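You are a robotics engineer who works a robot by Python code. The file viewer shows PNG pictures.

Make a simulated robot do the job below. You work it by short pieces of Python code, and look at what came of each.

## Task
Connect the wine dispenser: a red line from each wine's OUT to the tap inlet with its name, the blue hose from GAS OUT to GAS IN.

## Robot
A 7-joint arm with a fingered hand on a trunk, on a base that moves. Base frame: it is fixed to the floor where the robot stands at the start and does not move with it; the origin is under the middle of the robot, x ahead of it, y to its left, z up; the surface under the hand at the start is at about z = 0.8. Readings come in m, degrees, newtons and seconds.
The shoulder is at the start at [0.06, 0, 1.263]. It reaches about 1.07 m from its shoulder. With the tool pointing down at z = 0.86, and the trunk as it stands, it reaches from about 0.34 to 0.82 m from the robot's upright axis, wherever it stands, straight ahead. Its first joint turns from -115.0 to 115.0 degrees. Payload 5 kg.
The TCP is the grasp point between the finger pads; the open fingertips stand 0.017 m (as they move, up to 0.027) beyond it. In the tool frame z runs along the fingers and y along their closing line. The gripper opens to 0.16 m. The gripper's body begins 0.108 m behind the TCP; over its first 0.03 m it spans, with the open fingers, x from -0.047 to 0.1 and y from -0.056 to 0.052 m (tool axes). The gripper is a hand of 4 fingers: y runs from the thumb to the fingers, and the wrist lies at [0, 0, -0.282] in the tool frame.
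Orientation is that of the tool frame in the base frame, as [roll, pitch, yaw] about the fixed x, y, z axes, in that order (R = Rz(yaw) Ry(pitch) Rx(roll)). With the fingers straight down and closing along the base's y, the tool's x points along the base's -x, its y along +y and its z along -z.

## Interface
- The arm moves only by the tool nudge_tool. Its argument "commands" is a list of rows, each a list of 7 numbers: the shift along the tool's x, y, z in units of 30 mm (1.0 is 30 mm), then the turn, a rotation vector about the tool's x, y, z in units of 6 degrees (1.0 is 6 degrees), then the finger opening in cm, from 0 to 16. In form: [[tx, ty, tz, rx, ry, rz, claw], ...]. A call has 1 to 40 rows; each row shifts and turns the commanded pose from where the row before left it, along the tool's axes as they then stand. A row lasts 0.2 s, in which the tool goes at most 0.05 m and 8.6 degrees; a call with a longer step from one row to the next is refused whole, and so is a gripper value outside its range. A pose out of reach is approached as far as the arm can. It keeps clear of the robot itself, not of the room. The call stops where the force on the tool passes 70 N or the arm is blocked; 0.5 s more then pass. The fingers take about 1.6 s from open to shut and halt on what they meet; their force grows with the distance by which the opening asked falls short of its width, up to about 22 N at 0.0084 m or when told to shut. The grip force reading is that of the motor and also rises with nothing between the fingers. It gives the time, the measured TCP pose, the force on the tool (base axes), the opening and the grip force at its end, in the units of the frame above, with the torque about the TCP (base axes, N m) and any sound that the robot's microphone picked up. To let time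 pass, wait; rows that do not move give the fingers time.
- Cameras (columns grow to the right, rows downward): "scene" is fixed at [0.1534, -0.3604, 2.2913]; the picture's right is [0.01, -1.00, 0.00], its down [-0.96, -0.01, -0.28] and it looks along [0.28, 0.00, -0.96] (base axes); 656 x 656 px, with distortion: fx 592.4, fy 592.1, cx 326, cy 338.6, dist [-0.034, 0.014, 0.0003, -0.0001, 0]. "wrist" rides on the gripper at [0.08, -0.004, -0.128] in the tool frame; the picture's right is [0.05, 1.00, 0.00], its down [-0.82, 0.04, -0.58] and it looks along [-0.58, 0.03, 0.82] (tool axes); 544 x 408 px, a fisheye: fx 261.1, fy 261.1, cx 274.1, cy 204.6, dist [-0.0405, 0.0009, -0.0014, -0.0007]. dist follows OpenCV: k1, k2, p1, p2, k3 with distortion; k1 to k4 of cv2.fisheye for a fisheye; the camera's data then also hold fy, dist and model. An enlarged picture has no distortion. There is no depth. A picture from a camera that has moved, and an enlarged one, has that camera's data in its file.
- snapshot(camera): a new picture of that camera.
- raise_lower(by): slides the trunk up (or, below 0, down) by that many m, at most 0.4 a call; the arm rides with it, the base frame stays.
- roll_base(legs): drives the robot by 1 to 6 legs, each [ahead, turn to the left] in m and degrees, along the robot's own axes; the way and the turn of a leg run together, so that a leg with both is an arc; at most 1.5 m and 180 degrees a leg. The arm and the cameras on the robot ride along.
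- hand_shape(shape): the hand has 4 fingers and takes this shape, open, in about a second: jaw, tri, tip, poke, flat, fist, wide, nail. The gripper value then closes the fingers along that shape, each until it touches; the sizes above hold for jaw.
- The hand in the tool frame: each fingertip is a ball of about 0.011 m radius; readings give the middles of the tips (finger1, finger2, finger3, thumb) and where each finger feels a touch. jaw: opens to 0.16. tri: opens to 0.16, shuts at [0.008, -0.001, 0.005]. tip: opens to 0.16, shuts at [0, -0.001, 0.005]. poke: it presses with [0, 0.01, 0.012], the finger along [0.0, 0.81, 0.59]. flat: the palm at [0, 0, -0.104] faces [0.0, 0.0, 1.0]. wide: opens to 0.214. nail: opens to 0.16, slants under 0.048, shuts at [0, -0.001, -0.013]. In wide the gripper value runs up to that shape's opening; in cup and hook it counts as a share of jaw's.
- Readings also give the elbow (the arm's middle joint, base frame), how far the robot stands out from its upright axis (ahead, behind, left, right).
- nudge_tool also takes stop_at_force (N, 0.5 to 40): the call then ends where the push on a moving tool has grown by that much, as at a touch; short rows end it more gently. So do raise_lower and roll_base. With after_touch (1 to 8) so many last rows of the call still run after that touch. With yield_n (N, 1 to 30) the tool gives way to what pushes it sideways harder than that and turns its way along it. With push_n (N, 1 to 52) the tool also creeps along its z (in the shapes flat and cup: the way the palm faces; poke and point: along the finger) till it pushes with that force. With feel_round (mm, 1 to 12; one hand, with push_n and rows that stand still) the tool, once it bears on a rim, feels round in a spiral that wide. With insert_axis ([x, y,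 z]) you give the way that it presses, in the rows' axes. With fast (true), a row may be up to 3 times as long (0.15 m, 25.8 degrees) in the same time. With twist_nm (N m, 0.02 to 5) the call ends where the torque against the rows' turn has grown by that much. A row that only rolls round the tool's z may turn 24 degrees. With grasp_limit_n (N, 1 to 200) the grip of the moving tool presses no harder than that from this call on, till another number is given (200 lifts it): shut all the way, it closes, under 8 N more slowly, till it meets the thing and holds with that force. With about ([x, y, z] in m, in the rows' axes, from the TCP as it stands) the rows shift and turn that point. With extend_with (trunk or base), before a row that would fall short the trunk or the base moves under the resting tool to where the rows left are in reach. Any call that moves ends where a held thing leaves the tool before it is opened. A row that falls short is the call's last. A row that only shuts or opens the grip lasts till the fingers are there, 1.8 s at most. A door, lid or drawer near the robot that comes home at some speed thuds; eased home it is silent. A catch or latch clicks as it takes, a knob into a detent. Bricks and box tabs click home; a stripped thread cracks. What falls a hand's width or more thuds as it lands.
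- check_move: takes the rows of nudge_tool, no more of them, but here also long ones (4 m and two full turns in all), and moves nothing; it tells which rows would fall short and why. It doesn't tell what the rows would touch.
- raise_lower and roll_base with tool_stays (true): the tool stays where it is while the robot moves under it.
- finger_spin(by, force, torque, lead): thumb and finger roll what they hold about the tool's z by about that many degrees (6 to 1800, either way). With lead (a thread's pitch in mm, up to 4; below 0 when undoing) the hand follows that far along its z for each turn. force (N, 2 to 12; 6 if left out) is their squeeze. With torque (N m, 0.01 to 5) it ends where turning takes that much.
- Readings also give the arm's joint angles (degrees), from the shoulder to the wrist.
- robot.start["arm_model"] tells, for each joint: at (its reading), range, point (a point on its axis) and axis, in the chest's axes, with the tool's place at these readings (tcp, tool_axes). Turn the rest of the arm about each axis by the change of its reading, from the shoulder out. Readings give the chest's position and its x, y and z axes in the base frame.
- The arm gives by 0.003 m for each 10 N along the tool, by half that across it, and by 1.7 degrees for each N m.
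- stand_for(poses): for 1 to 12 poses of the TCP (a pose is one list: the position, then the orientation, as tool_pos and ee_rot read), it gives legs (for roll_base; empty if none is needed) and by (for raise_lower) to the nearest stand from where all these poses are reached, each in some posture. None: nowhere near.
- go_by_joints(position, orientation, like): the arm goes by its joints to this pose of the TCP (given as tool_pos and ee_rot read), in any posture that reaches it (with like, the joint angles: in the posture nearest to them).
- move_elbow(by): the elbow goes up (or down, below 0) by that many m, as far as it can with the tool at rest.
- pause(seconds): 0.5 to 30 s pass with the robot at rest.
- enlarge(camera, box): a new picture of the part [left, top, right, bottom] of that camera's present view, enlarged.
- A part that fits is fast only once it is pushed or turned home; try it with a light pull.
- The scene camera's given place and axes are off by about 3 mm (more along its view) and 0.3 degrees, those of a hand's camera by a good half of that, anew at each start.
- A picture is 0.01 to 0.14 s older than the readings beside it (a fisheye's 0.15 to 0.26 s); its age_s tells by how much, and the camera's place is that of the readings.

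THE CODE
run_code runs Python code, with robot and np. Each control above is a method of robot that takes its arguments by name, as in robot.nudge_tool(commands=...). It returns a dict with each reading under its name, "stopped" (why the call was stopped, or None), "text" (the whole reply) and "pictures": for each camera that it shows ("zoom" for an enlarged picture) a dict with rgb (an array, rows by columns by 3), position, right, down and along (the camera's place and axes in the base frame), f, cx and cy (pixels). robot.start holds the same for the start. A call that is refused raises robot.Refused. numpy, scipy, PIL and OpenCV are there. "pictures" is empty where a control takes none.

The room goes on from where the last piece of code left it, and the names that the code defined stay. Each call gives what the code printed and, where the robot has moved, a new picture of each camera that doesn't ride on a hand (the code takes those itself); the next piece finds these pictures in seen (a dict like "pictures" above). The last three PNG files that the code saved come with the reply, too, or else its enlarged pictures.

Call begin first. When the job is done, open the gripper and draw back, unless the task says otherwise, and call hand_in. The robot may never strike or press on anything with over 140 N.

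Request:
begin()

```text
The code runs in /workdir/runs/start0.
time_s: 0.0
tool_pos: [0.3163, 0.232, 1.3405]
ee_rot: [-179.9, 0.0, 180.0]
ft_force: [0.2, 0.6, 0.6]
wrist_torque: [-0.03, -0.03, 0.03]
opening: 0.1598
gripper_force: 0.0
shape: jaw
fingertips: [[0.03, 0.0895, 0.0066], [-0.0003, 0.0891, 0.0067], [-0.0296, 0.0895, 0.0074], [0.0, -0.0921, 0.0043]]
joint angles: [-45.5, -13.0, -2.7, 112.7, -29.8, 96.2, -76.2]
elbow: [0.0289, -0.0378, 1.6503]
trunk travel left (down, up): [-0.872, 0.118]
robot x, y, heading: [0.0021, 0.0001, 0.2]
stands out: [0.372, 0.302, 0.345, 0.345]
chest position: [0.0007, 0.0007, 1.2632]
chest axes: [[1.0, 0.0, 0.0], [0.0, 1.0, -0.0001], [0.0, 0.0001, 1.0]]
at 0 s; pictures: scene
```

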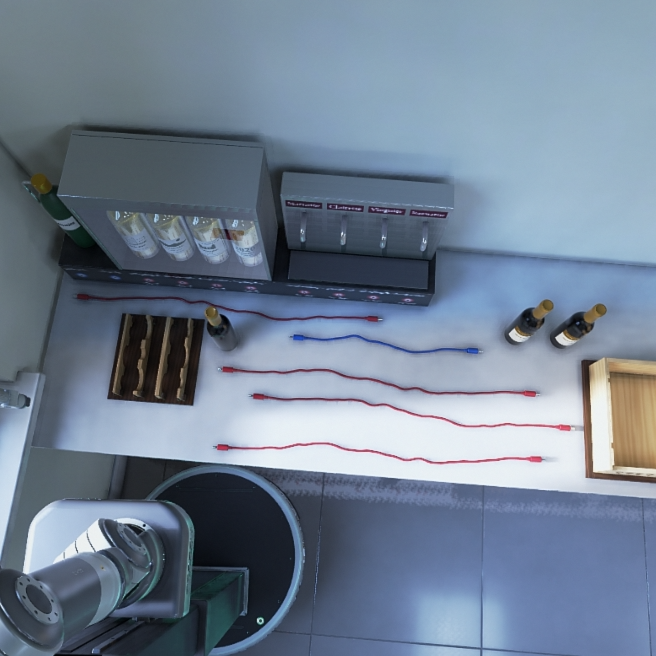

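```python
from PIL import Image
import json
def save(p,name,scale=1):
    im=Image.fromarray(p['rgb'])
    if scale!=1: im=im.resize((int(im.width*scale),int(im.height*scale)),Image.LANCZOS)
    im.save(name)
print({k:v for k,v in robot.start.items() if k not in('pictures','text')})
r=robot.enlarge(camera='scene',box=[50,170,280,320]); save(r['pictures']['zoom'],'a.png')
print({k:v for k,v in r['pictures']['zoom'].items() if k!='rgb'}, r['pictures']['zoom']['rgb'].shape)
r=robot.enlarge(camera='scene',box=[260,170,470,330]); save(r['pictures']['zoom'],'b.png')
r=robot.snapshot(camera='wrist'); save(r['pictures']['wrist'],'c.png')
print({k:v for k,v in r['pictures']['wrist'].items() if k!='rgb'})
```

```text
{'stopped': None, 'time_s': 0.0, 'tool_pos': [0.3163, 0.232, 1.3405], 'ee_rot': [-179.9, 0.0, 180.0], 'ft_force': [0.2, 0.6, 0.6], 'wrist_torque': [-0.03, -0.03, 0.03], 'opening': 0.1598, 'gripper_force': 0.0, 'shape': 'jaw', 'fingertips': [[0.03, 0.0895, 0.0066], [-0.0003, 0.0891, 0.0067], [-0.0296, 0.0895, 0.0074], [0.0, -0.0921, 0.0043]], 'joint angles': [-45.5, -13.0, -2.7, 112.7, -29.8, 96.2, -76.2], 'elbow': [0.0289, -0.0378, 1.6503], 'trunk travel left (down, up)': [-0.872, 0.118], 'robot x, y, heading': [0.0021, 0.0001, 0.2], 'stands out': [0.372, 0.302, 0.345, 0.345], 'chest position': [0.0007, 0.0007, 1.2632], 'chest axes': [[1.0, 0.0, 0.0], [0.0, 1.0, -0.0001], [0.0, 0.0001, 1.0]], 'arm_model': {'at': [-45.46, -12.99, -2.7, 112.7, -29.75, 96.22, -76.21], 'range': [[-112.0, 112.0], [-18.0, 155.0], [-147.0, 147.0], [2.0, 147.0], [-164.0, 164.0], [-164.0, 164.0], [-172.0, 172.0]], 'point': [[0.06, -0.0001, -0.0999], [0.06, -0.0001, 0.0001], [0.0417, -0.0187, 0.1132], [0.0273, -0.036, 0.3859], [0.1233, 0.0527, 0.4036], [0.3162, 0.2321, 0.3585], [0.3162, 0.2322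, 0.2885]], 'axis': [[0.0, 0.0001, -1.0], [-0.7127, 0.7014, 0.0001], [-0.1576, -0.1603, 0.9744], [-0.6798, 0.7333, 0.0107], [0.7216, 0.6714, -0.1689], [-0.2064, 0.841, -0.5], [-0.0002, 0.0001, -1.0]], 'slides': [False, False, False, False, False, False, False], 'tcp': [0.3161, 0.2322, 0.0768], 'tool_axes': [[-1.0, 0.0, 0.0002], [0.0, 1.0, 0.0001], [-0.0002, 0.0001, -1.0]]}}
{'position': array([ 0.1534, -0.3604,  2.2913]), 'right': array([ 0.014 , -0.9999,  0.    ]), 'down': array([-0.9602, -0.0134, -0.2791]), 'along': array([ 0.2791,  0.0039, -0.9602]), 'f': 1671.7, 'cx': 785.8, 'cy': 594.4, 'age_s': 0.11} (656, 656, 3)
{'position': array([0.2358, 0.2282, 1.4671]), 'right': array([-5.130e-02,  9.987e-01, -9.000e-04]), 'down': array([0.8152, 0.0424, 0.5776]), 'along': array([ 0.5769,  0.0288, -0.8163]), 'f': 261.1, 'cx': 274.1, 'cy': 204.6, 'fy': 261.1, 'dist': array([-0.0405,  0.0009, -0.0014, -0.0007]), 'model': 'fisheye', 'age_s': 0.183}
at 0 s; pictures: a.png, b.png, c.png
```

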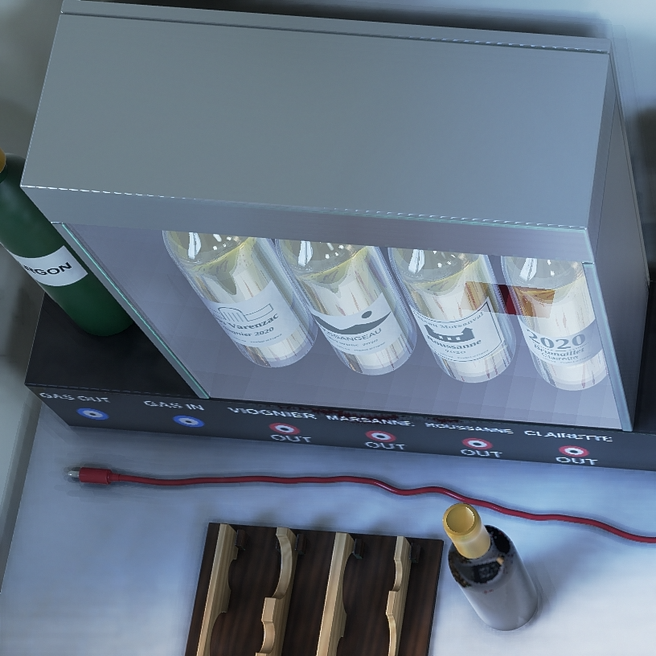

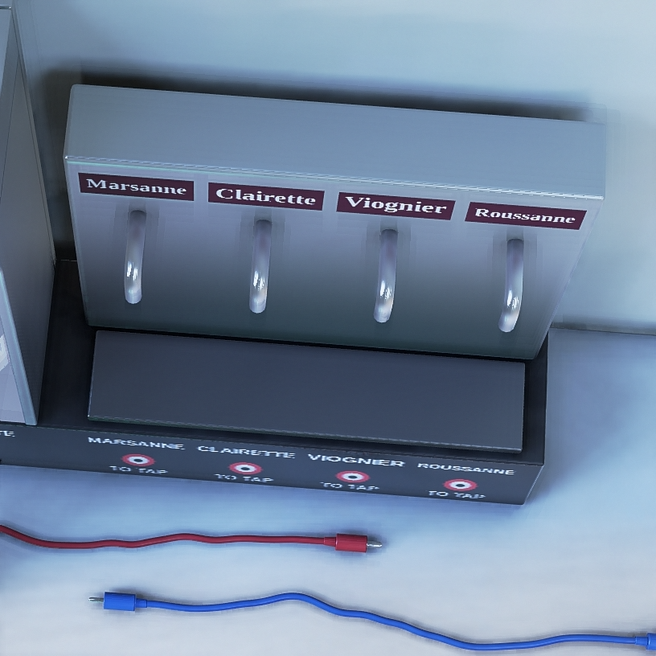

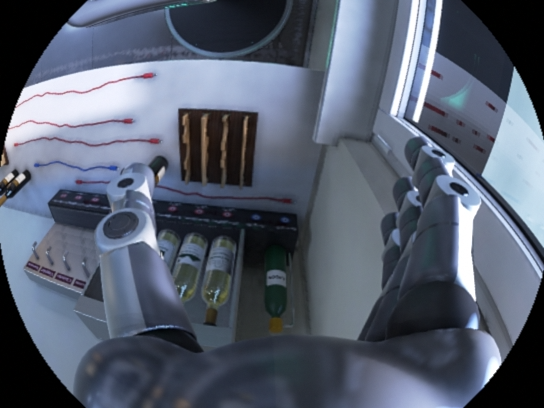

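```python
import cv2
from scipy.spatial.transform import Rotation as Rot
def ray(p,u,v):
    f=p['f']; fy=p.get('fy',f)
    K=np.array([[f,0,p['cx']],[0,fy,p['cy']],[0,0,1.]])
    pt=np.array([[[u,v]]],float)
    if p.get('model')=='fisheye':
        x=cv2.fisheye.undistortPoints(pt,K,np.array(p['dist'],float))[0,0]
    elif 'dist' in p and p['dist'] is not None:
        x=cv2.undistortPoints(pt,K,np.array(p['dist'],float))[0,0]
    else: x=np.array([(u-p['cx'])/f,(v-p['cy'])/fy])
    d=x[0]*np.array(p['right'])+x[1]*np.array(p['down'])+np.array(p['along'])
    return np.array(p['position']),d/np.linalg.norm(d)
def onz(p,u,v,z):
    o,d=ray(p,u,v); return o+d*(z-o[2])/d[2]
def proj(p,X):
    X=np.atleast_2d(X)-np.array(p['position'])
    c=np.stack([X@p['right'],X@p['down'],X@p['along']],1)
    f=p['f']; fy=p.get('fy',f)
    K=np.array([[f,0,p['cx']],[0,fy,p['cy']],[0,0,1.]])
    if p.get('model')=='fisheye':
        return cv2.fisheye.projectPoints(c[None],np.zeros(3),np.zeros(3),K,np.array(p['dist'],float))[0][0]
    D=np.array(p['dist'],float) if p.get('dist') is not None else np.zeros(5)
    return cv2.projectPoints(c,np.zeros(3),np.zeros(3),K,D)[0][:,0]
def tri(*rays):
    A=np.zeros((3,3));b=np.zeros(3)
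    for o,d in rays:
        M=np.eye(3)-np.outer(d,d);A+=M;b+=M@o
    X=np.linalg.solve(A,b)
    return X,[round(float(np.linalg.norm(np.cross(X-o,d))),4) for o,d in rays]
np.set_printoptions(precision=4,suppress=True)
S0=robot.snapshot(camera='scene')['pictures']['scene']
print({k:v for k,v in S0.items() if k!='rgb'})
for n,(u,v) in dict(r1a=(82,297),r1b=(373,319),ba=(298,337),bb=(473,351),r2a=(227,370),r2b=(530,394),r3a=(259,396),r3b=(565,428),r4a=(223,447),r4b=(536,460),edgeL=(32,447),edgeR=(654,497),bottle=(226,342),pl=(75,281),pr=(428,306),rack1=(123,313),rack2=(193,405)).items():
    print(n,onz(S0,u,v,0.8))
Z={}
for n,b in dict(a=[60,255,170,365],b=[330,260,440,370],c=[200,355,310,465]).items():
    Z[n]=robot.enlarge(camera='scene',box=b)['pictures']['zoom']; save(Z[n],n+'.png')
```

```text
{'position': array([ 0.1534, -0.3604,  2.2913]), 'right': array([ 0.014 , -0.9999,  0.    ]), 'down': array([-0.9602, -0.0134, -0.2791]), 'along': array([ 0.2791,  0.0039, -0.9602]), 'f': 592.4, 'cx': 326.0, 'cy': 338.6, 'fy': 592.1, 'dist': array([-0.034 ,  0.014 ,  0.0003, -0.0001,  0.    ]), 'model': 'radial', 'age_s': 0.11}
r1a [0.6944 0.3039 0.8   ]
r1b [ 0.6427 -0.478   0.8   ]
ba [ 0.5902 -0.2808  0.8   ]
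bb [ 0.5585 -0.7387  0.8   ]
r2a [ 0.4988 -0.0997  0.8   ]
r2b [ 0.4463 -0.8792  0.8   ]
r3a [ 0.4319 -0.1855  0.8   ]
r3b [ 0.3602 -0.9613  0.8   ]
r4a [ 0.3016 -0.1014  0.8   ]
r4b [ 0.2797 -0.8809  0.8   ]
edgeL [0.2933 0.3793 0.8   ]
edgeR [ 0.1927 -1.1661  0.8   ]
bottle [ 0.5739 -0.0925  0.8   ]
pl [0.7403 0.3292 0.8   ]
pr [ 0.6813 -0.6251  0.8   ]
rack1 [0.6505 0.1877 0.8   ]
rack2 [ 0.4062 -0.0185  0.8   ]
at 0 s; pictures: a.png, b.png, c.png
```

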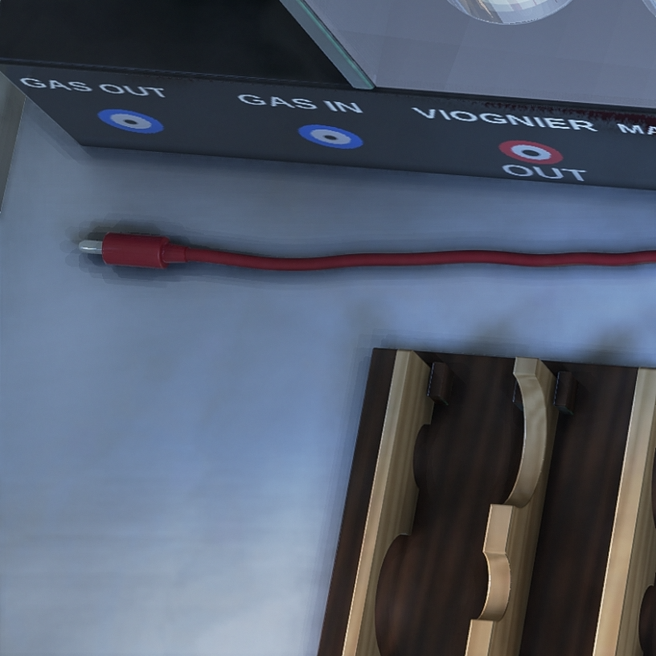

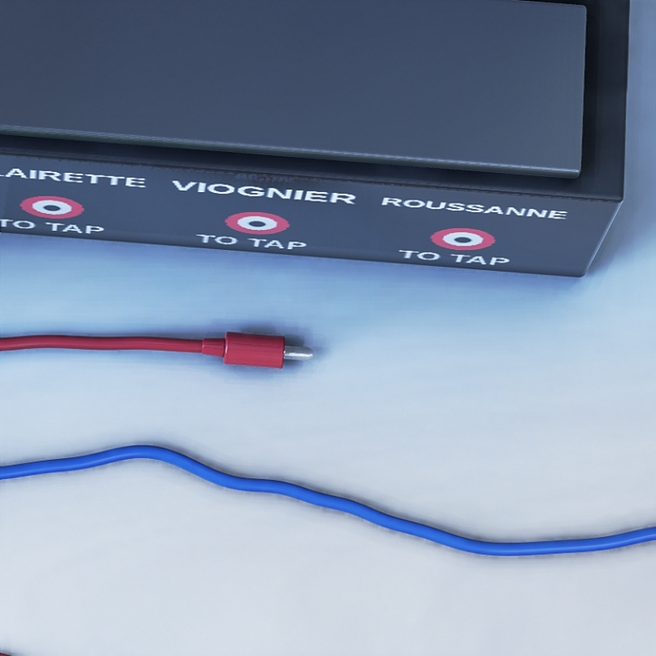

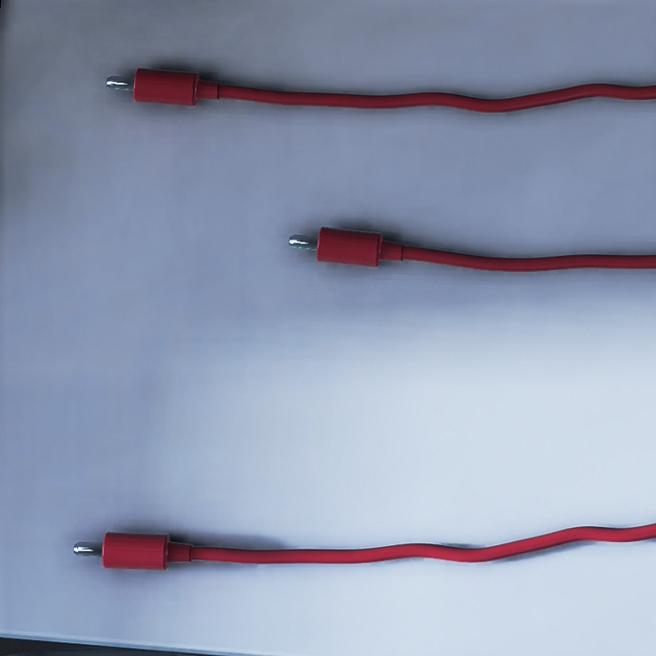

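```python
ST={'r':robot.start,'op':16.0}
def upd(r):
    if 'tool_pos' in r: ST['r']=r
    return r
def pose():
    r=ST['r']; return np.array(r['tool_pos'],float),Rot.from_euler('xyz',r['ee_rot'],degrees=True).as_matrix()
def eul(R): return [float(x) for x in Rot.from_matrix(R).as_euler('xyz',degrees=True)]
def rows_to(p0,R0,p1,R1,op,step=0.03,ang=6.0):
    rv=Rot.from_matrix(R0.T@R1).as_rotvec()
    n=int(max(1,np.ceil(np.linalg.norm(p1-p0)/step-1e-6),np.ceil(np.degrees(np.linalg.norm(rv))/ang-1e-6)))
    rows=[];R=R0.copy();d=(p1-p0)/n;dR=Rot.from_rotvec(rv/n).as_matrix()
    for i in range(n):
        rows.append([*map(float,R.T@d/0.03),*map(float,np.degrees(rv/n)/6),float(op)]);R=R@dR
    return rows
def brief(r):
    return f"t={r['time_s']} pos={r['tool_pos']} rot={r['ee_rot']} F={r['ft_force']} op={r['opening']} gf={r['gripper_force']} stop={r['stopped']}"
def goto(p,R=None,op=None,step=0.03,ang=6.0,quiet=False,**kw):
    p0,R0=pose()
    if R is None: R=R0
    if op is not None: ST['op']=op
    rows=rows_to(p0,R0,np.array(p,float),R,ST['op'],step,ang)
    for i in range(0,len(rows),40):
        r=upd(robot.nudge_tool(commands=rows[i:i+40],**kw))
        if r['stopped']: break
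    if not quiet: print(brief(r))
    return r
def Rz(a): return Rot.from_euler('z',a,degrees=True).as_matrix()
def Ry(a): return Rot.from_euler('y',a,degrees=True).as_matrix()
def Rx(a): return Rot.from_euler('x',a,degrees=True).as_matrix()
RD=np.diag([-1.,1,-1])
def wrist(name=None,scale=2):
    p=robot.snapshot(camera='wrist')['pictures']['wrist']
    if name: save(p,name,scale)
    return p
p0,R0=pose()
rows=rows_to(p0,R0,np.array([0.42,-0.3,1.3]),RD,16)
print(robot.check_move(commands=rows)['text'])
r=goto([0.42,-0.3,1.3],RD)
print(r['text']); print(r.keys(), r['pictures'].keys())
W1=wrist('a.png')
```

```text
would fall short: row 3, 4, 5, 6, 7, 9 (row 3: joint 2 at its end (1 is at the shoulder); short by 0.005 m and 0.0 degrees; another posture of the arm reaches the last pose; with extend_with the robot looks for a place from which the rows are in reach)
fingertips at the last pose, as now bent (base frame): [[0.391, -0.21, 1.291], [0.421, -0.21, 1.291], [0.451, -0.21, 1.291], [0.421, -0.392, 1.294]]
t=1.7 pos=[0.3352, 0.1488, 1.3347] rot=[-179.9, 0.0, 180.0] F=[0.0, -0.1, -0.2] op=0.1598 gf=0.1 stop=None
time_s: 1.7
tool_pos: [0.3352, 0.1488, 1.3347]
ee_rot: [-179.9, 0.0, 180.0]
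ft_force: [0.0, -0.1, -0.2]
wrist_torque: [-0.02, -0.02, -0.02]
opening: 0.1598
gripper_force: 0.1
shape: jaw
fingertips: [[0.0298, 0.0892, 0.006], [-0.0002, 0.0902, 0.0054], [-0.0306, 0.0898, 0.0057], [0.0, -0.0921, 0.0043]]
joint angles: [-28.4, -18.0, 0.0, 117.8, -29.1, 96.1, -90.8]
elbow: [-0.0134, -0.0392, 1.6436]
out of reach, approached as far as the arm can: row 4 (row 4: joint 2 at its end (1 is at the shoulder); short by 0.029 m and 0.0 degrees)
joints allow a turn about the tool's z of: [260.0, -80.0]
trunk travel left (down, up): [-0.872, 0.118]
robot x, y, heading: [0.0021, 0.0001, 0.2]
stands out: [0.385, 0.302, 0.345, 0.345]
chest position: [0.0005, 0.001, 1.2635]
chest axes: [[1.0, 0.0, 0.0001], [0.0, 1.0, -0.0004], [-0.0001, 0.0004, 1.0]]
dict_keys(['stopped', 'text', 'time_s', 'tool_pos', 'ee_rot', 'ft_force', 'wrist_torque', 'opening', 'gripper_force', 'shape', 'fingertips', 'joint angles', 'elbow', 'out of reach, approached as far as the arm can', "joints allow a turn about the tool's z of", 'trunk travel left (down, up)', 'robot x, y, heading', 'stands out', 'chest position', 'chest axes', 'pictures']) dict_keys([])
at 2 s; pictures: scene, a.png
```

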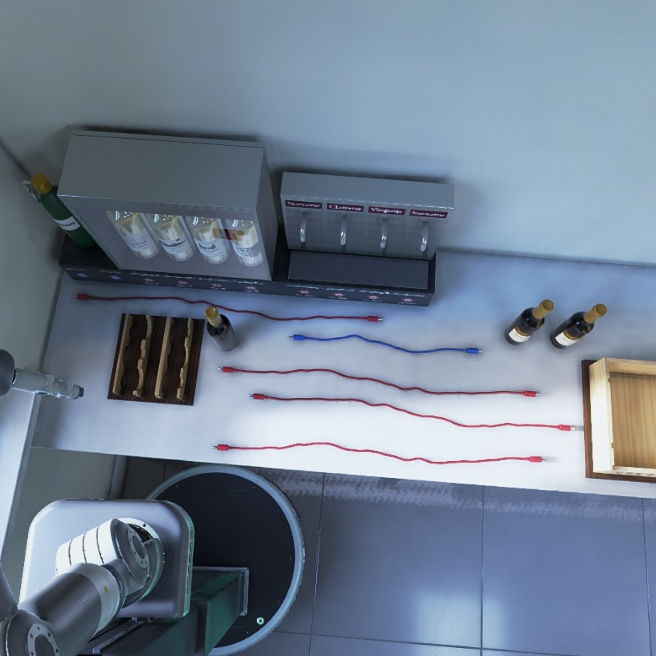

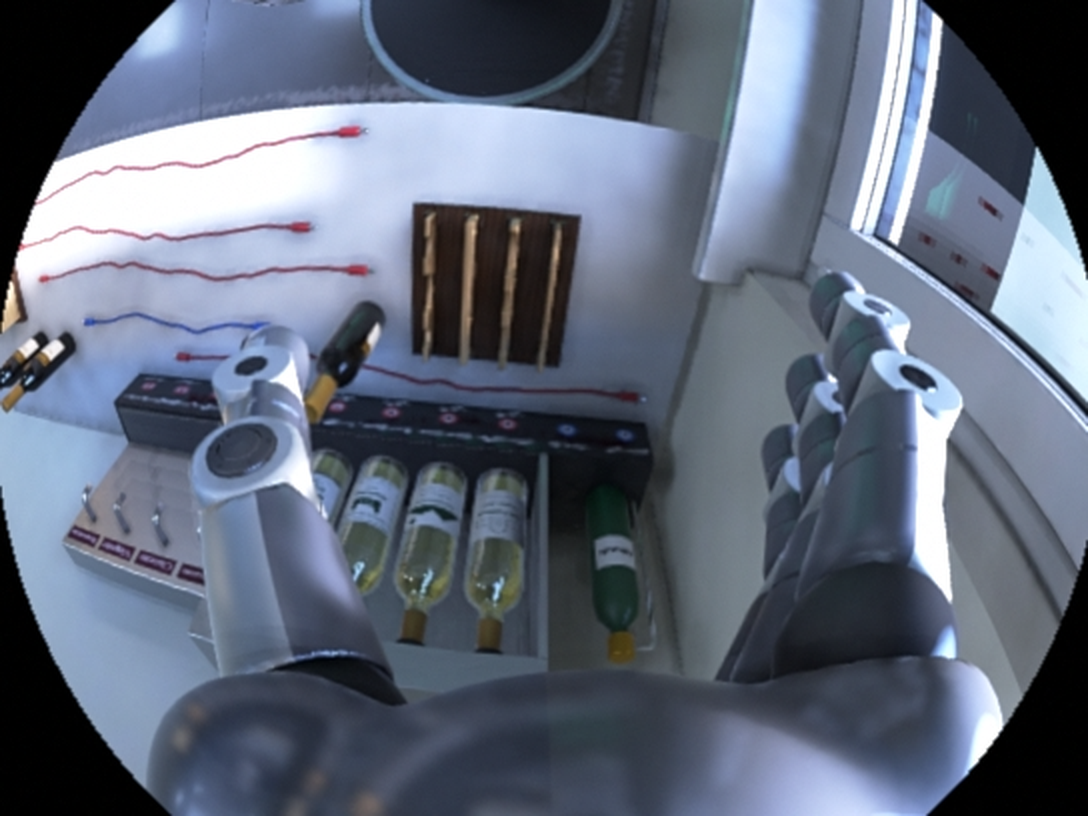

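```python
AM=robot.start['arm_model']
def fk(q,chest=None,CA=None):
    if chest is None: chest=np.array(ST['r']['chest position']); CA=np.array(ST['r']['chest axes']).T
    R=np.eye(3);t=np.zeros(3);pts=[];axs=[]
    for i in range(7):
        a=np.array(AM['axis'][i]);a=a/np.linalg.norm(a);p=np.array(AM['point'][i])
        pts.append(chest+CA@(R@p+t));axs.append(CA@R@a)
        Ri=Rot.from_rotvec(a*np.radians(q[i]-AM['at'][i])).as_matrix()
        t=R@(p-Ri@p)+t;R=R@Ri
    return chest+CA@(R@np.array(AM['tcp'])+t),CA@R@np.array(AM['tool_axes']).T,np.array(pts),np.array(axs)
print(fk(ST['r']['joint angles'])[:3])
def chk(p,R,frm=None):
    p0,R0=pose() if frm is None else frm
    return robot.check_move(commands=rows_to(p0,R0,np.array(p,float),R,ST['op']))['text']
print(chk([0.47,0.12,1.28],RD))
goto([0.47,0.12,1.28],RD)
print(chk([0.47,-0.32,1.25],RD))
r=goto([0.47,-0.32,1.25],RD)
W2=wrist('a.png')
print(r['joint angles'])
```

```text
(array([0.3351, 0.1494, 1.334 ]), array([[-1.    , -0.0019,  0.0003],
       [-0.0019,  1.    , -0.0004],
       [-0.0003, -0.0004, -1.    ]]), array([[ 0.0605,  0.0009,  1.1636],
       [ 0.0605,  0.0009,  1.2636],
       [ 0.0289, -0.0161,  1.374 ],
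       [-0.0116, -0.038 ,  1.6437],
       [ 0.1034,  0.0242,  1.6612],
       [ 0.3351,  0.1494,  1.6157],
       [ 0.3351,  0.1495,  1.5457]]))
every row is in reach
fingertips at the last pose, as now bent (base frame): [[0.44, 0.21, 1.273], [0.47, 0.21, 1.273], [0.5, 0.21, 1.272], [0.47, 0.028, 1.275]]
t=3.2 pos=[0.4697, 0.1215, 1.2773] rot=[179.9, -0.6, 180.0] F=[0.6, -0.8, 0.0] op=0.1598 gf=0.1 stop=None
every row is in reach
fingertips at the last pose, as now bent (base frame): [[0.44, -0.231, 1.246], [0.47, -0.231, 1.246], [0.5, -0.231, 1.246], [0.47, -0.413, 1.249]]
t=6.6 pos=[0.4684, -0.3222, 1.2529] rot=[-180.0, 0.1, -179.8] F=[-0.4, 0.2, 0.4] op=0.1598 gf=0.1 stop=None
[10.7, 17.0, -33.7, 94.6, -14.6, 84.6, -160.9]
at 7 s; pictures: scene, a.png
```

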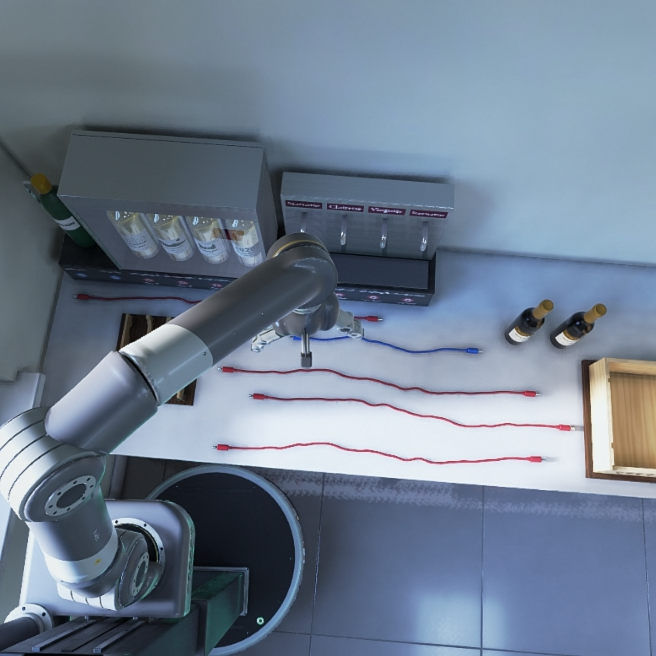

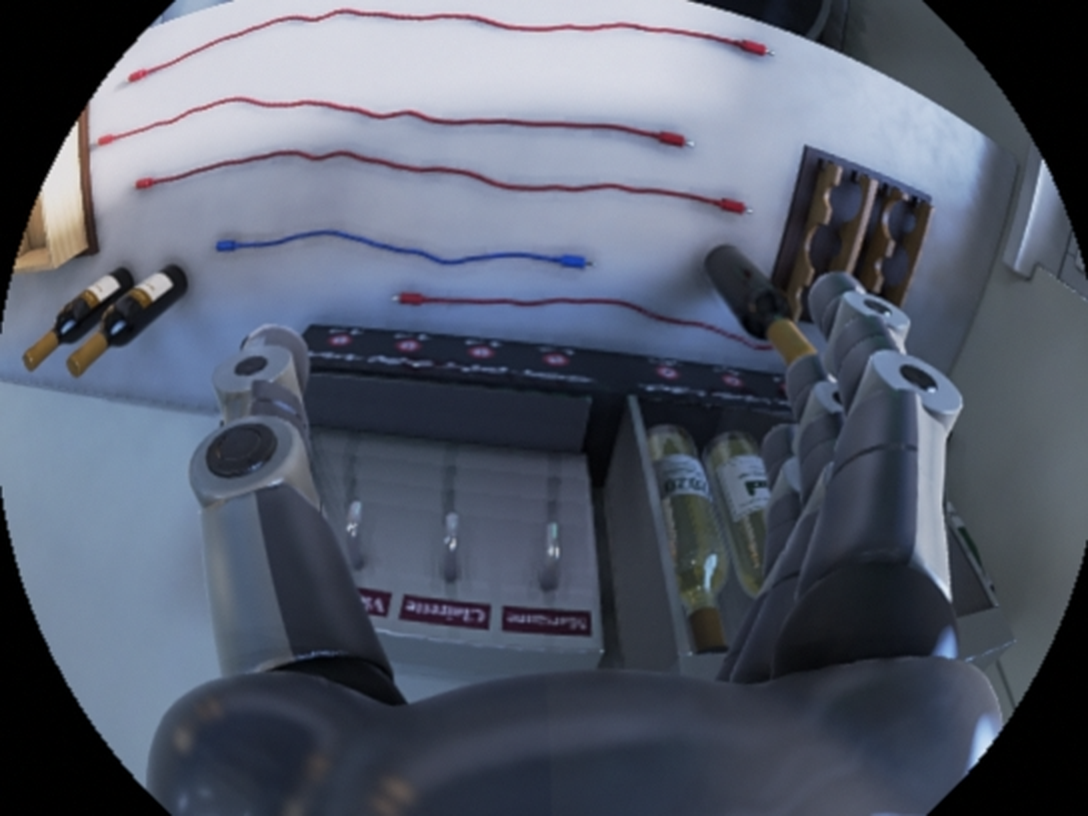

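```python
def grip(op,n=1,**kw):
    ST['op']=op
    r=upd(robot.nudge_tool(commands=[[0,0,0,0,0,0,float(op)]]*n,**kw)); print(brief(r), r['fingertips']); return r
r=upd(robot.hand_shape(shape='nail')); print(r['text'])
grip(3.0); wrist('a.png')
grip(1.5); wrist('b.png')
z=robot.enlarge(camera='scene',box=[230,260,390,420])['pictures']['zoom']; save(z,'c.png')
```

```text
time_s: 7.5
tool_pos: [0.4694, -0.3227, 1.2514]
ee_rot: [-179.7, 0.0, -179.8]
ft_force: [0.1, -0.7, 0.6]
wrist_torque: [0.0, -0.02, 0.01]
opening: 0.1598
gripper_force: 0.1
shape: nail
fingertips: [[0.0307, 0.1239, -0.0152], [-0.0002, 0.0902, 0.0054], [-0.0297, 0.1239, -0.0148], [0.0005, -0.0932, 0.0038]]
joint angles: [10.6, 17.0, -33.6, 94.6, -14.6, 84.3, -160.7]
elbow: [0.1989, -0.0472, 1.6259]
trunk travel left (down, up): [-0.872, 0.118]
robot x, y, heading: [0.0021, 0.0001, 0.2]
stands out: [0.531, 0.302, 0.345, 0.431]
chest position: [0.0007, 0.0007, 1.2631]
chest axes: [[1.0, 0.0, 0.0], [0.0, 1.0, -0.0001], [0.0, 0.0001, 1.0]]
t=10.4 pos=[0.4694, -0.3229, 1.2513] rot=[-179.7, 0.0, -179.8] F=[-0.8, 0.8, -0.9] op=0.0306 gf=0.0 stop=None [[0.0302, 0.1246, -0.0155], [0.0007, 0.0245, -0.0119], [-0.03, 0.1247, -0.016], [0.0003, -0.0288, -0.014]]
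t=11.7 pos=[0.4695, -0.3229, 1.2513] rot=[-179.7, 0.0, -179.8] F=[-0.3, 0.8, -0.1] op=0.0147 gf=0.0 stop=None [[0.0298, 0.1238, -0.0135], [0.0008, 0.0164, -0.0119], [-0.0296, 0.1242, -0.0137], [-0.0004, -0.0211, -0.0146]]
at 12 s; pictures: scene, a.png, b.png, c.png
```

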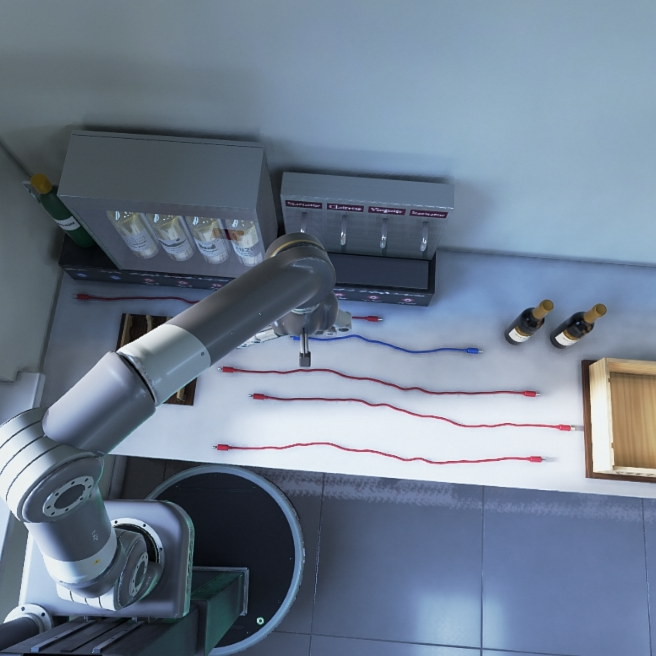

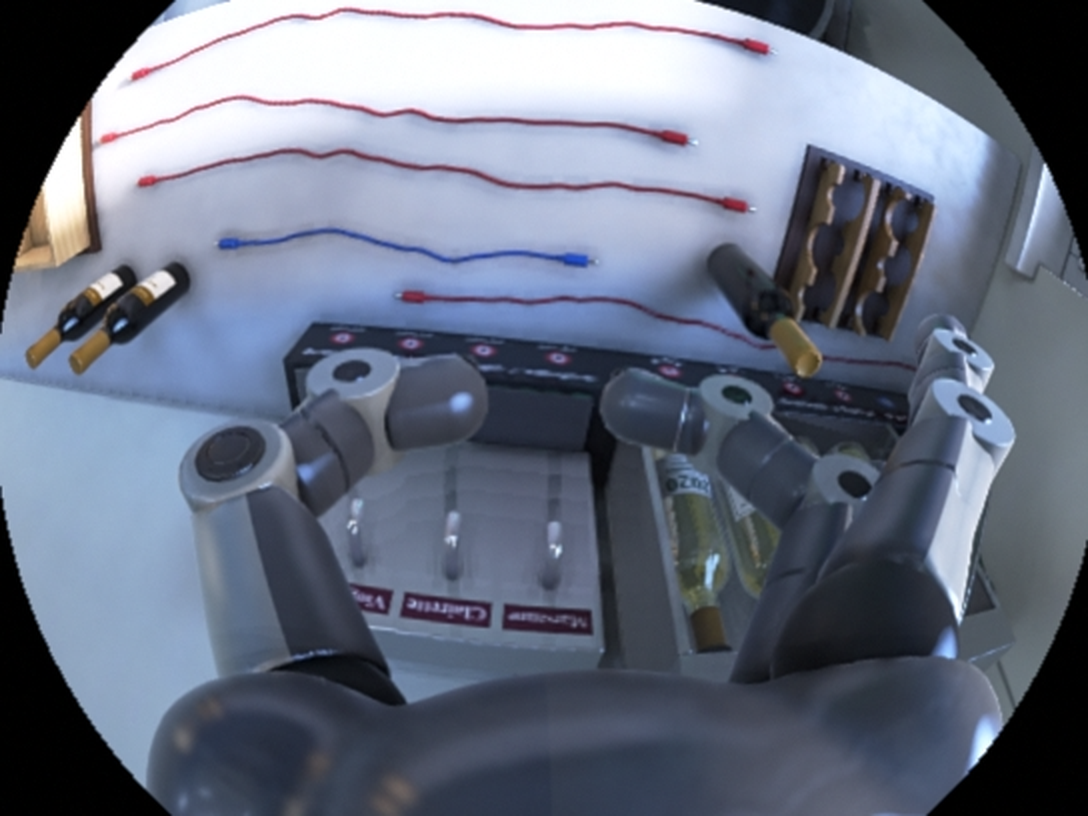

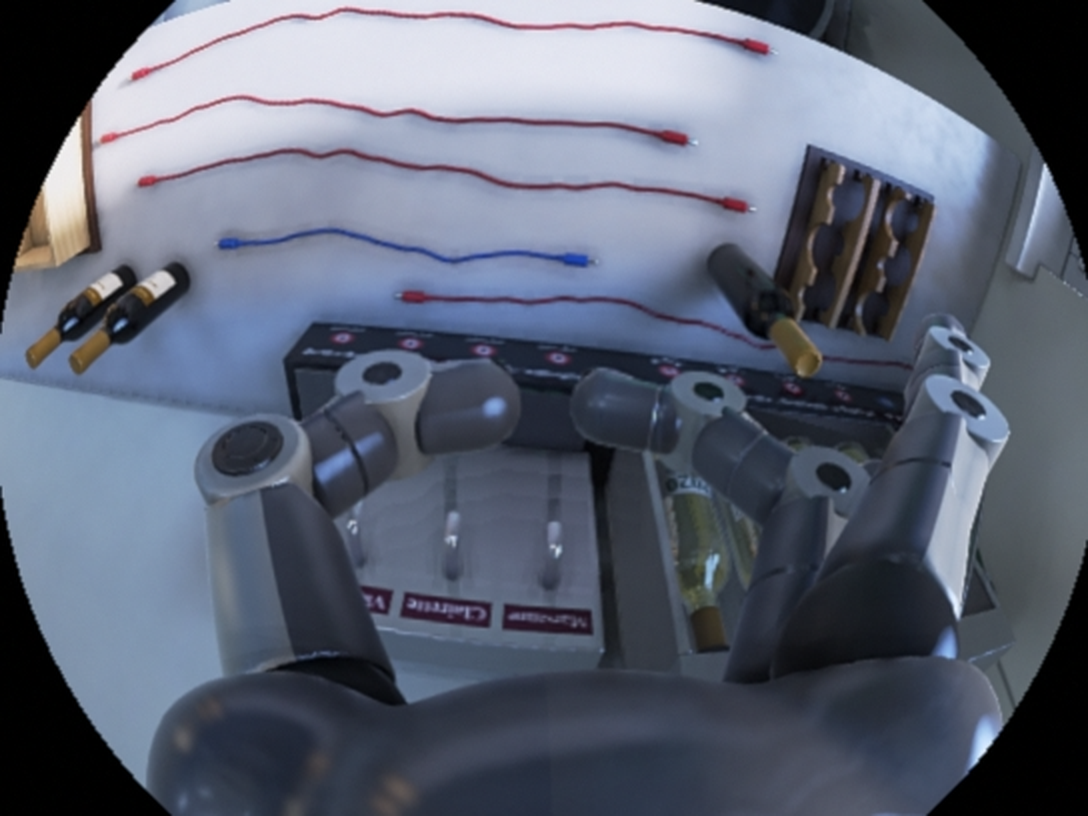

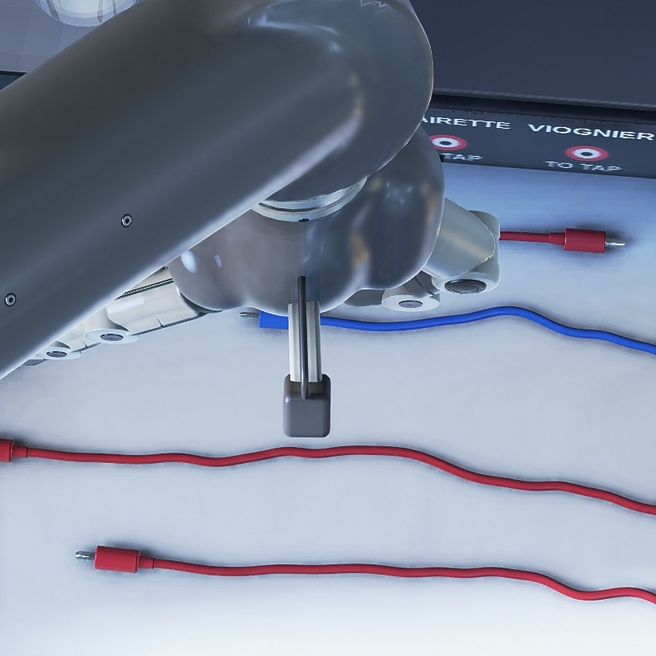

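```python
def Rt(psi,th,roll=0):
    # plug direction azimuth psi, tilt th from vertical, roll about the plug's axis (positive lifts the finger side)
    t=np.radians(th)
    x=np.array([np.cos(t),0,np.sin(t)]);z=np.array([np.sin(t),0,-np.cos(t)]);y=np.cross(z,x)
    return Rz(psi)@Rx(-roll)@np.stack([x,y,z],1)
r=upd(robot.hand_shape(shape='tip')); ST['op']=16
p,_=pose()
print(chk(p,Rt(90,0)))
r=goto(p,Rt(90,0),op=6,ang=8);print(r['joint angles'])
r=goto(p,Rt(0,0),ang=8);print(r['joint angles'])
grip(1.5)
print(chk([0.52,-0.42,1.0],Rt(-4,50)))
r=goto([0.52,-0.42,1.0],Rt(-4,50)); print(r['joint angles'])
W3=wrist('a.png')
```

```text
every row is in reach
fingertips at the last pose, as now bent (base frame): [[0.595, -0.291, 1.268], [0.557, -0.321, 1.246], [0.595, -0.351, 1.268], [0.382, -0.32, 1.246]]
t=15.4 pos=[0.4706, -0.3206, 1.2519] rot=[179.7, 0.1, 89.7] F=[-0.8, 0.1, 0.5] op=0.0603 gf=0.0 stop=None
[-2.1, 20.6, -50.5, 94.9, -8.2, 85.7, -76.3]
t=18.1 pos=[0.4701, -0.3226, 1.2516] rot=[-179.9, 0.3, -0.1] F=[0.8, 0.0, 0.7] op=0.0603 gf=0.0 stop=None
[-15.0, 32.2, -74.0, 94.7, 4.0, 92.8, -1.5]
t=19.6 pos=[0.4699, -0.3228, 1.2518] rot=[-179.8, 0.0, 0.3] F=[0.2, -0.7, -0.1] op=0.0164 gf=0.0 stop=None [[0.0297, 0.1222, -0.0128], [-0.0006, 0.0148, 0.0049], [-0.0305, 0.1212, -0.0114], [0.0005, -0.0191, 0.0024]]
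every row is in reach
fingertips at the last pose, as now bent (base frame): [[0.518, -0.542, 1.031], [0.521, -0.435, 0.996], [0.481, -0.539, 0.984], [0.522, -0.401, 0.998]]
t=22.2 pos=[0.5174, -0.4188, 0.9996] rot=[179.9, -50.0, -4.3] F=[-0.5, 0.7, -0.3] op=0.0159 gf=0.0 stop=None
[26.9, 49.2, -37.4, 116.5, 93.4, 73.4, -71.9]
at 22 s; pictures: scene, a.png
```

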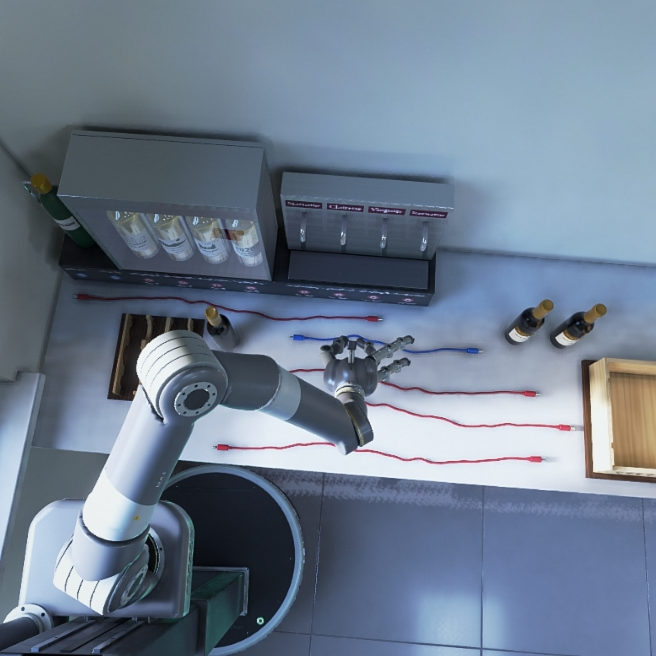

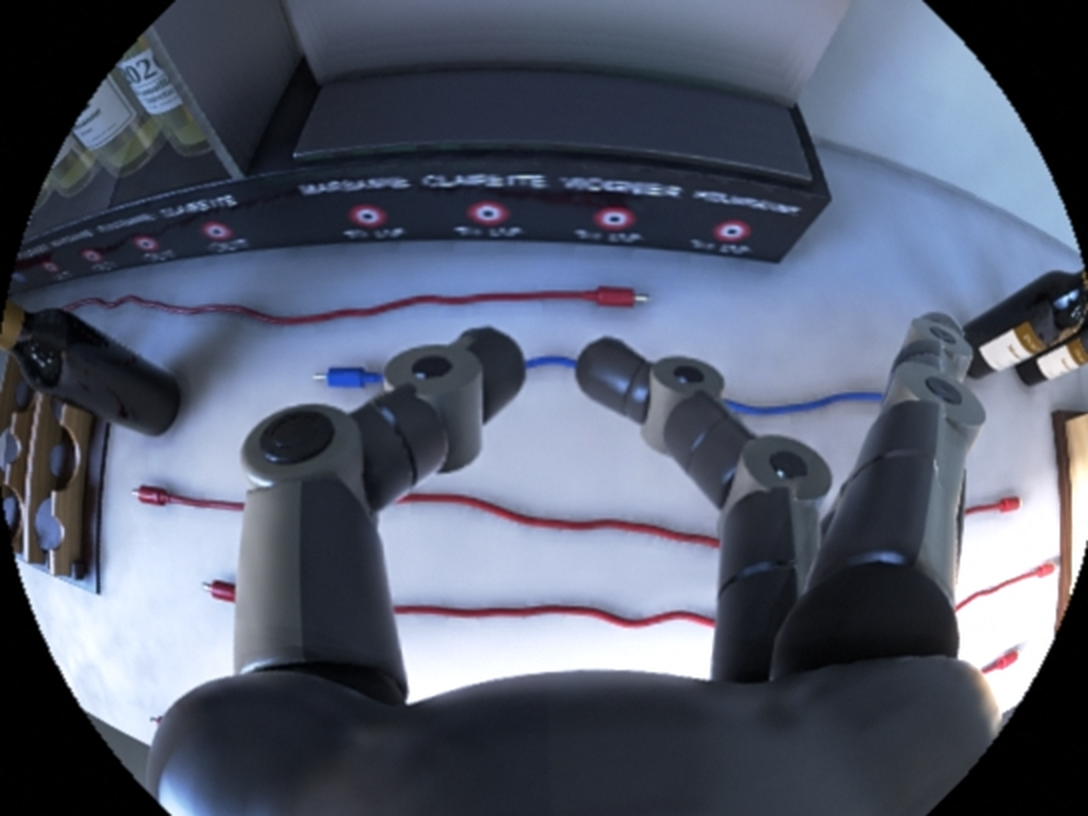

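```python
def zoomat(cam,u,v,half,name=None):
    W,H=(544,408) if cam=='wrist' else (656,656)
    u=min(max(u,half),W-half);v=min(max(v,half),H-half)
    z=robot.enlarge(camera=cam,box=[int(round(u-half)),int(round(v-half)),int(round(u-half))+int(2*half),int(round(v-half))+int(2*half)])['pictures']['zoom']
    if name: save(z,name)
    return z
z1=zoomat('wrist',308,135,45,'a.png');print({k:v for k,v in z1.items() if k!='rgb'},z1['rgb'].shape)
z2=zoomat('wrist',215,105,60,'b.png')
for n,(u,v),(us,vs) in [('mt',(367,215),(303,291)),('ct',(487,213),(338,293)),('vt',(614,218),(373,297)),('rt',(731,231),(407,300))]:
    print(n,tri(ray(W3,u/2,v/2),ray(S0,us,vs)))
```

```text
{'position': array([ 0.4714, -0.4116,  1.1429]), 'right': array([-0.0422, -0.9983,  0.04  ]), 'down': array([-0.9677,  0.0308, -0.2502]), 'along': array([ 0.2486, -0.0492, -0.9674]), 'f': 1365.4, 'cx': 71.2, 'cy': 673.0, 'age_s': 0.168} (544, 544, 3)
mt (array([ 0.7117, -0.2931,  0.8231]), [0.0017, 0.0017])
ct (array([ 0.7079, -0.3864,  0.8197]), [0.002, 0.002])
vt (array([ 0.6888, -0.4775,  0.8405]), [0.0024, 0.0024])
rt (array([ 0.6787, -0.5642,  0.8469]), [0.002, 0.002])
at 22 s; pictures: a.png, b.png
```

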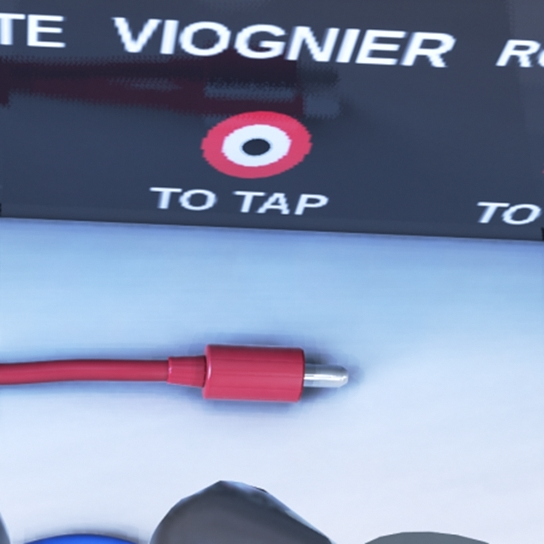

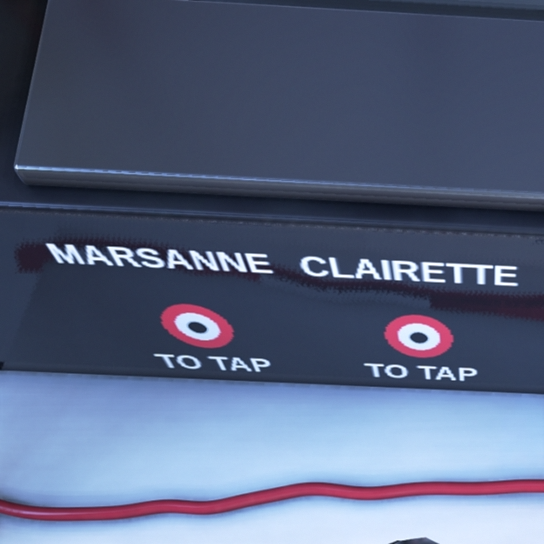

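```python
from scipy import ndimage as ndi
def find_socket(z,guess=None,maxd=150):
    im=z['rgb'].astype(float); g=im.min(2)
    gs=ndi.gaussian_filter(g,1.0)
    best=None
    H,W=g.shape
    if guess is None: guess=(W/2,H/2)
    gx,gy=int(guess[0]),int(guess[1])
    win=gs[max(0,gy-maxd):gy+maxd,max(0,gx-maxd):gx+maxd]
    for thr in (0.55,0.45,0.65,0.35):
        t=np.percentile(win,5)+(np.percentile(win,99.7)-np.percentile(win,5))*thr
        m=gs>t
        holes=ndi.binary_fill_holes(m)&~m
        lab,n=ndi.label(holes)
        for i in range(1,n+1):
            mm=lab==i;a=mm.sum()
            if a<25 or a>9000: continue
            cy,cx=ndi.center_of_mass(mm)
            d=np.hypot(cx-gx,cy-gy)
            if d>maxd: continue
            # ring colour test at 3.2x the hole's size
            ys,xs=np.nonzero(mm)
            C=np.cov(np.stack([xs,ys]));L=np.linalg.cholesky(C+1e-6*np.eye(2))*2
            an=np.linspace(0,2*np.pi,24,endpoint=False)
            P=(L@np.stack([np.cos(an),np.sin(an)]))*3.1+np.array([[cx],[cy]])
            P=np.clip(P.round().astype(int),0,[[W-1],[H-1]])
            col=im[P[1],P[0]]
            sat=np.median(np.maximum(col[:,0]-col[:,1],col[:,2]-col[:,0]-25))
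            if sat<30: continue
            if best is None or d<best[0]: best=(d,cx,cy,a,sat)
        if best: break
    return best
def look_socket(X,half=40,cam='wrist',name=None,P=None):
    P=P or robot.snapshot(camera=cam)['pictures'][cam]
    u,v=proj(P,X)[0]
    z=zoomat(cam,u,v,half,name)
    b=find_socket(z,proj(z,X)[0])
    if b is None: return None,z
    return ray(z,b[1],b[2]),z
SK={'mt':np.array([0.703,-0.293,0.84]),'ct':np.array([0.697,-0.386,0.84]),'vt':np.array([0.689,-0.477,0.84]),'rt':np.array([0.682,-0.566,0.84])}
OBS={k:[] for k in SK}
def observe(keys):
    P=wrist()
    for k in keys:
        ry,z=look_socket(SK[k],P=P)
        if ry is not None: OBS.setdefault(k,[]).append(ry)
        else: print('missed',k)
def settle(): upd(robot.pause(seconds=0.5))
observe(SK)
for p in ([0.60,-0.53,0.93],[0.60,-0.44,0.90],[0.61,-0.34,0.92]):
    goto(p,Rt(-4,50)); settle(); observe(SK)
for k in SK:
    print(k,tri(*OBS[k]))
wrist('a.png');
```

```text
t=23.8 pos=[0.5988, -0.532, 0.9304] rot=[-179.3, -49.8, -4.5] F=[0.1, -0.2, -0.1] op=0.0159 gf=0.0 stop=None
t=25.5 pos=[0.6015, -0.4409, 0.8995] rot=[179.6, -49.8, -3.9] F=[-0.8, -0.5, -1.1] op=0.0159 gf=0.1 stop=None
t=27.2 pos=[0.6105, -0.3376, 0.9192] rot=[179.8, -50.3, -3.9] F=[-1.2, 0.7, -0.2] op=0.0159 gf=0.0 stop=None
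mt (array([ 0.7008, -0.3018,  0.8374]), [0.0017, 0.001, 0.0017, 0.0007])
ct (array([ 0.694 , -0.3922,  0.8382]), [0.0016, 0.0009, 0.0017, 0.0004])
vt (array([ 0.6876, -0.4819,  0.8388]), [0.0015, 0.0009, 0.0016, 0.0002])
rt (array([ 0.6815, -0.5716,  0.8387]), [0.0013, 0.0009, 0.0013, 0.0001])
at 28 s; pictures: scene, a.png
```

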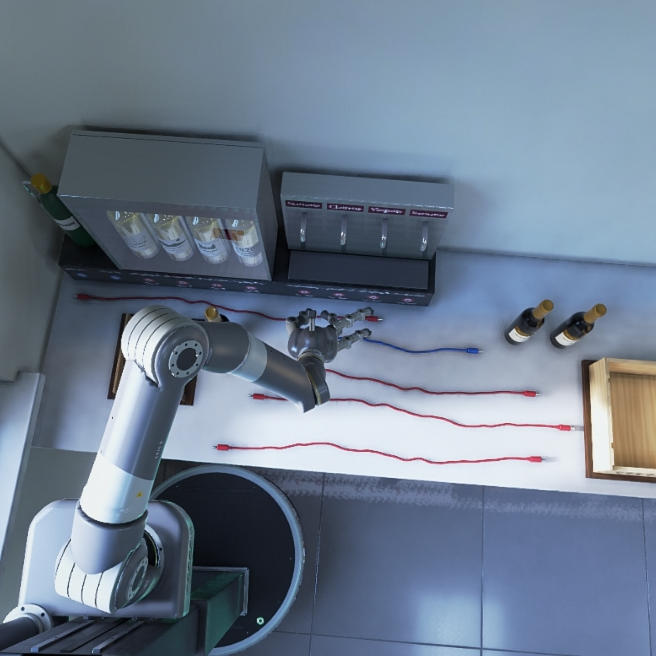

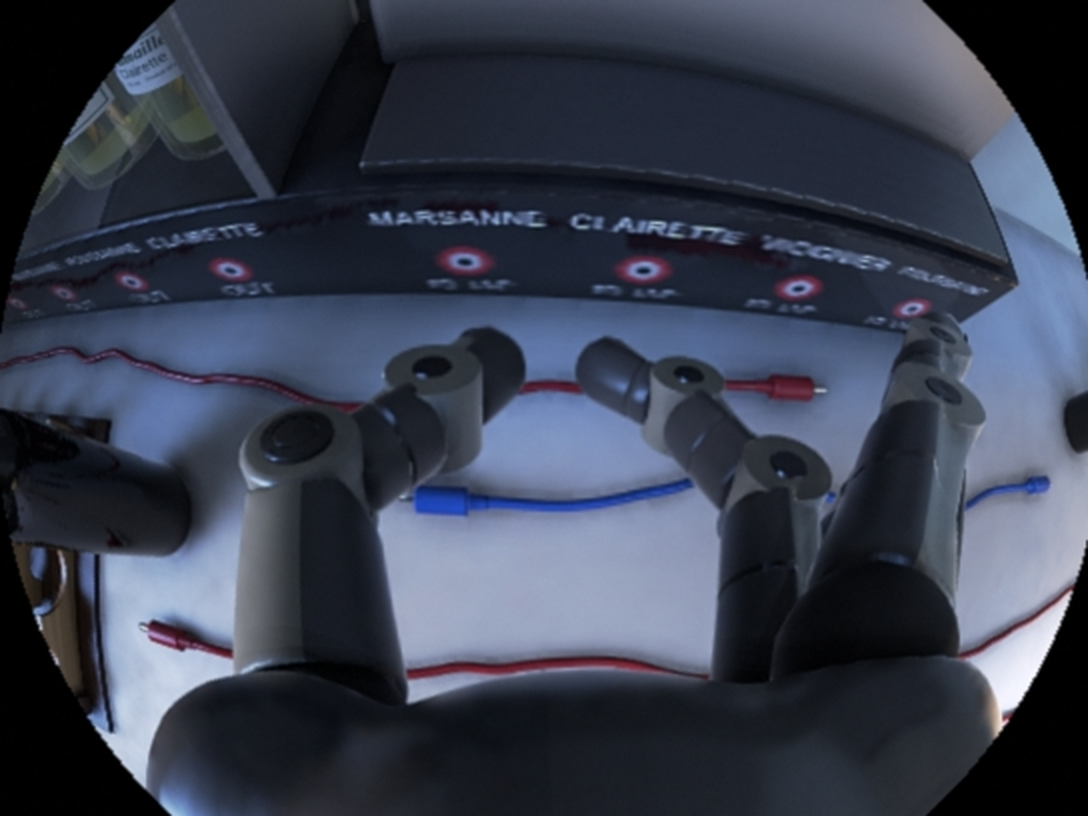

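```python
for k in OBS: SK[k]=tri(*OBS[k])[0]
print('bottle top',tri(ray(S0,212,313),ray(W1,316/2,410/2)))
print('cab top front left',tri(ray(S0,59,194),ray(W1,547/2,672/2)))
print('sill corner',tri(ray(S0,45,374),ray(W1,697/2,275/2)))
print('wall corner', onz(W1,676/2,400/2,0.8), onz(W1,715/2,143/2,0.8), onz(S0,32,447,0.8),onz(S0,60,290,0.8))
goto([0.50,-0.33,1.02],Rt(-4,50))
r=goto([0.46,-0.30,1.02],Rt(35,50)); settle(); print(r['joint angles'],r['elbow'])
W4=wrist('a.png')
z=zoomat('scene',222,330,50,'b.png')
```

```text
bottle top (array([ 0.5777, -0.0973,  1.0245]), [0.0005, 0.0005])
cab top front left (array([0.7545, 0.1779, 1.229 ]), [0.0107, 0.0107])
sill corner (array([0.4684, 0.3472, 0.8497]), [0.0022, 0.0022])
wall corner [0.6929 0.3682 0.8   ] [0.2952 0.3593 0.8   ] [0.2933 0.3793 0.8   ] [0.7138 0.3667 0.8   ]
t=29.1 pos=[0.4999, -0.3321, 1.0197] rot=[179.8, -50.2, -3.9] F=[0.4, 0.1, -0.3] op=0.0159 gf=0.0 stop=None
t=30.8 pos=[0.4596, -0.2986, 1.0185] rot=[179.7, -49.9, 35.1] F=[0.0, -0.1, -1.2] op=0.0159 gf=0.0 stop=None
[34.9, 44.2, -32.1, 115.9, 53.3, 88.7, -92.3] [0.2869, -0.1842, 1.5209]
at 31 s; pictures: scene, a.png, b.png
```

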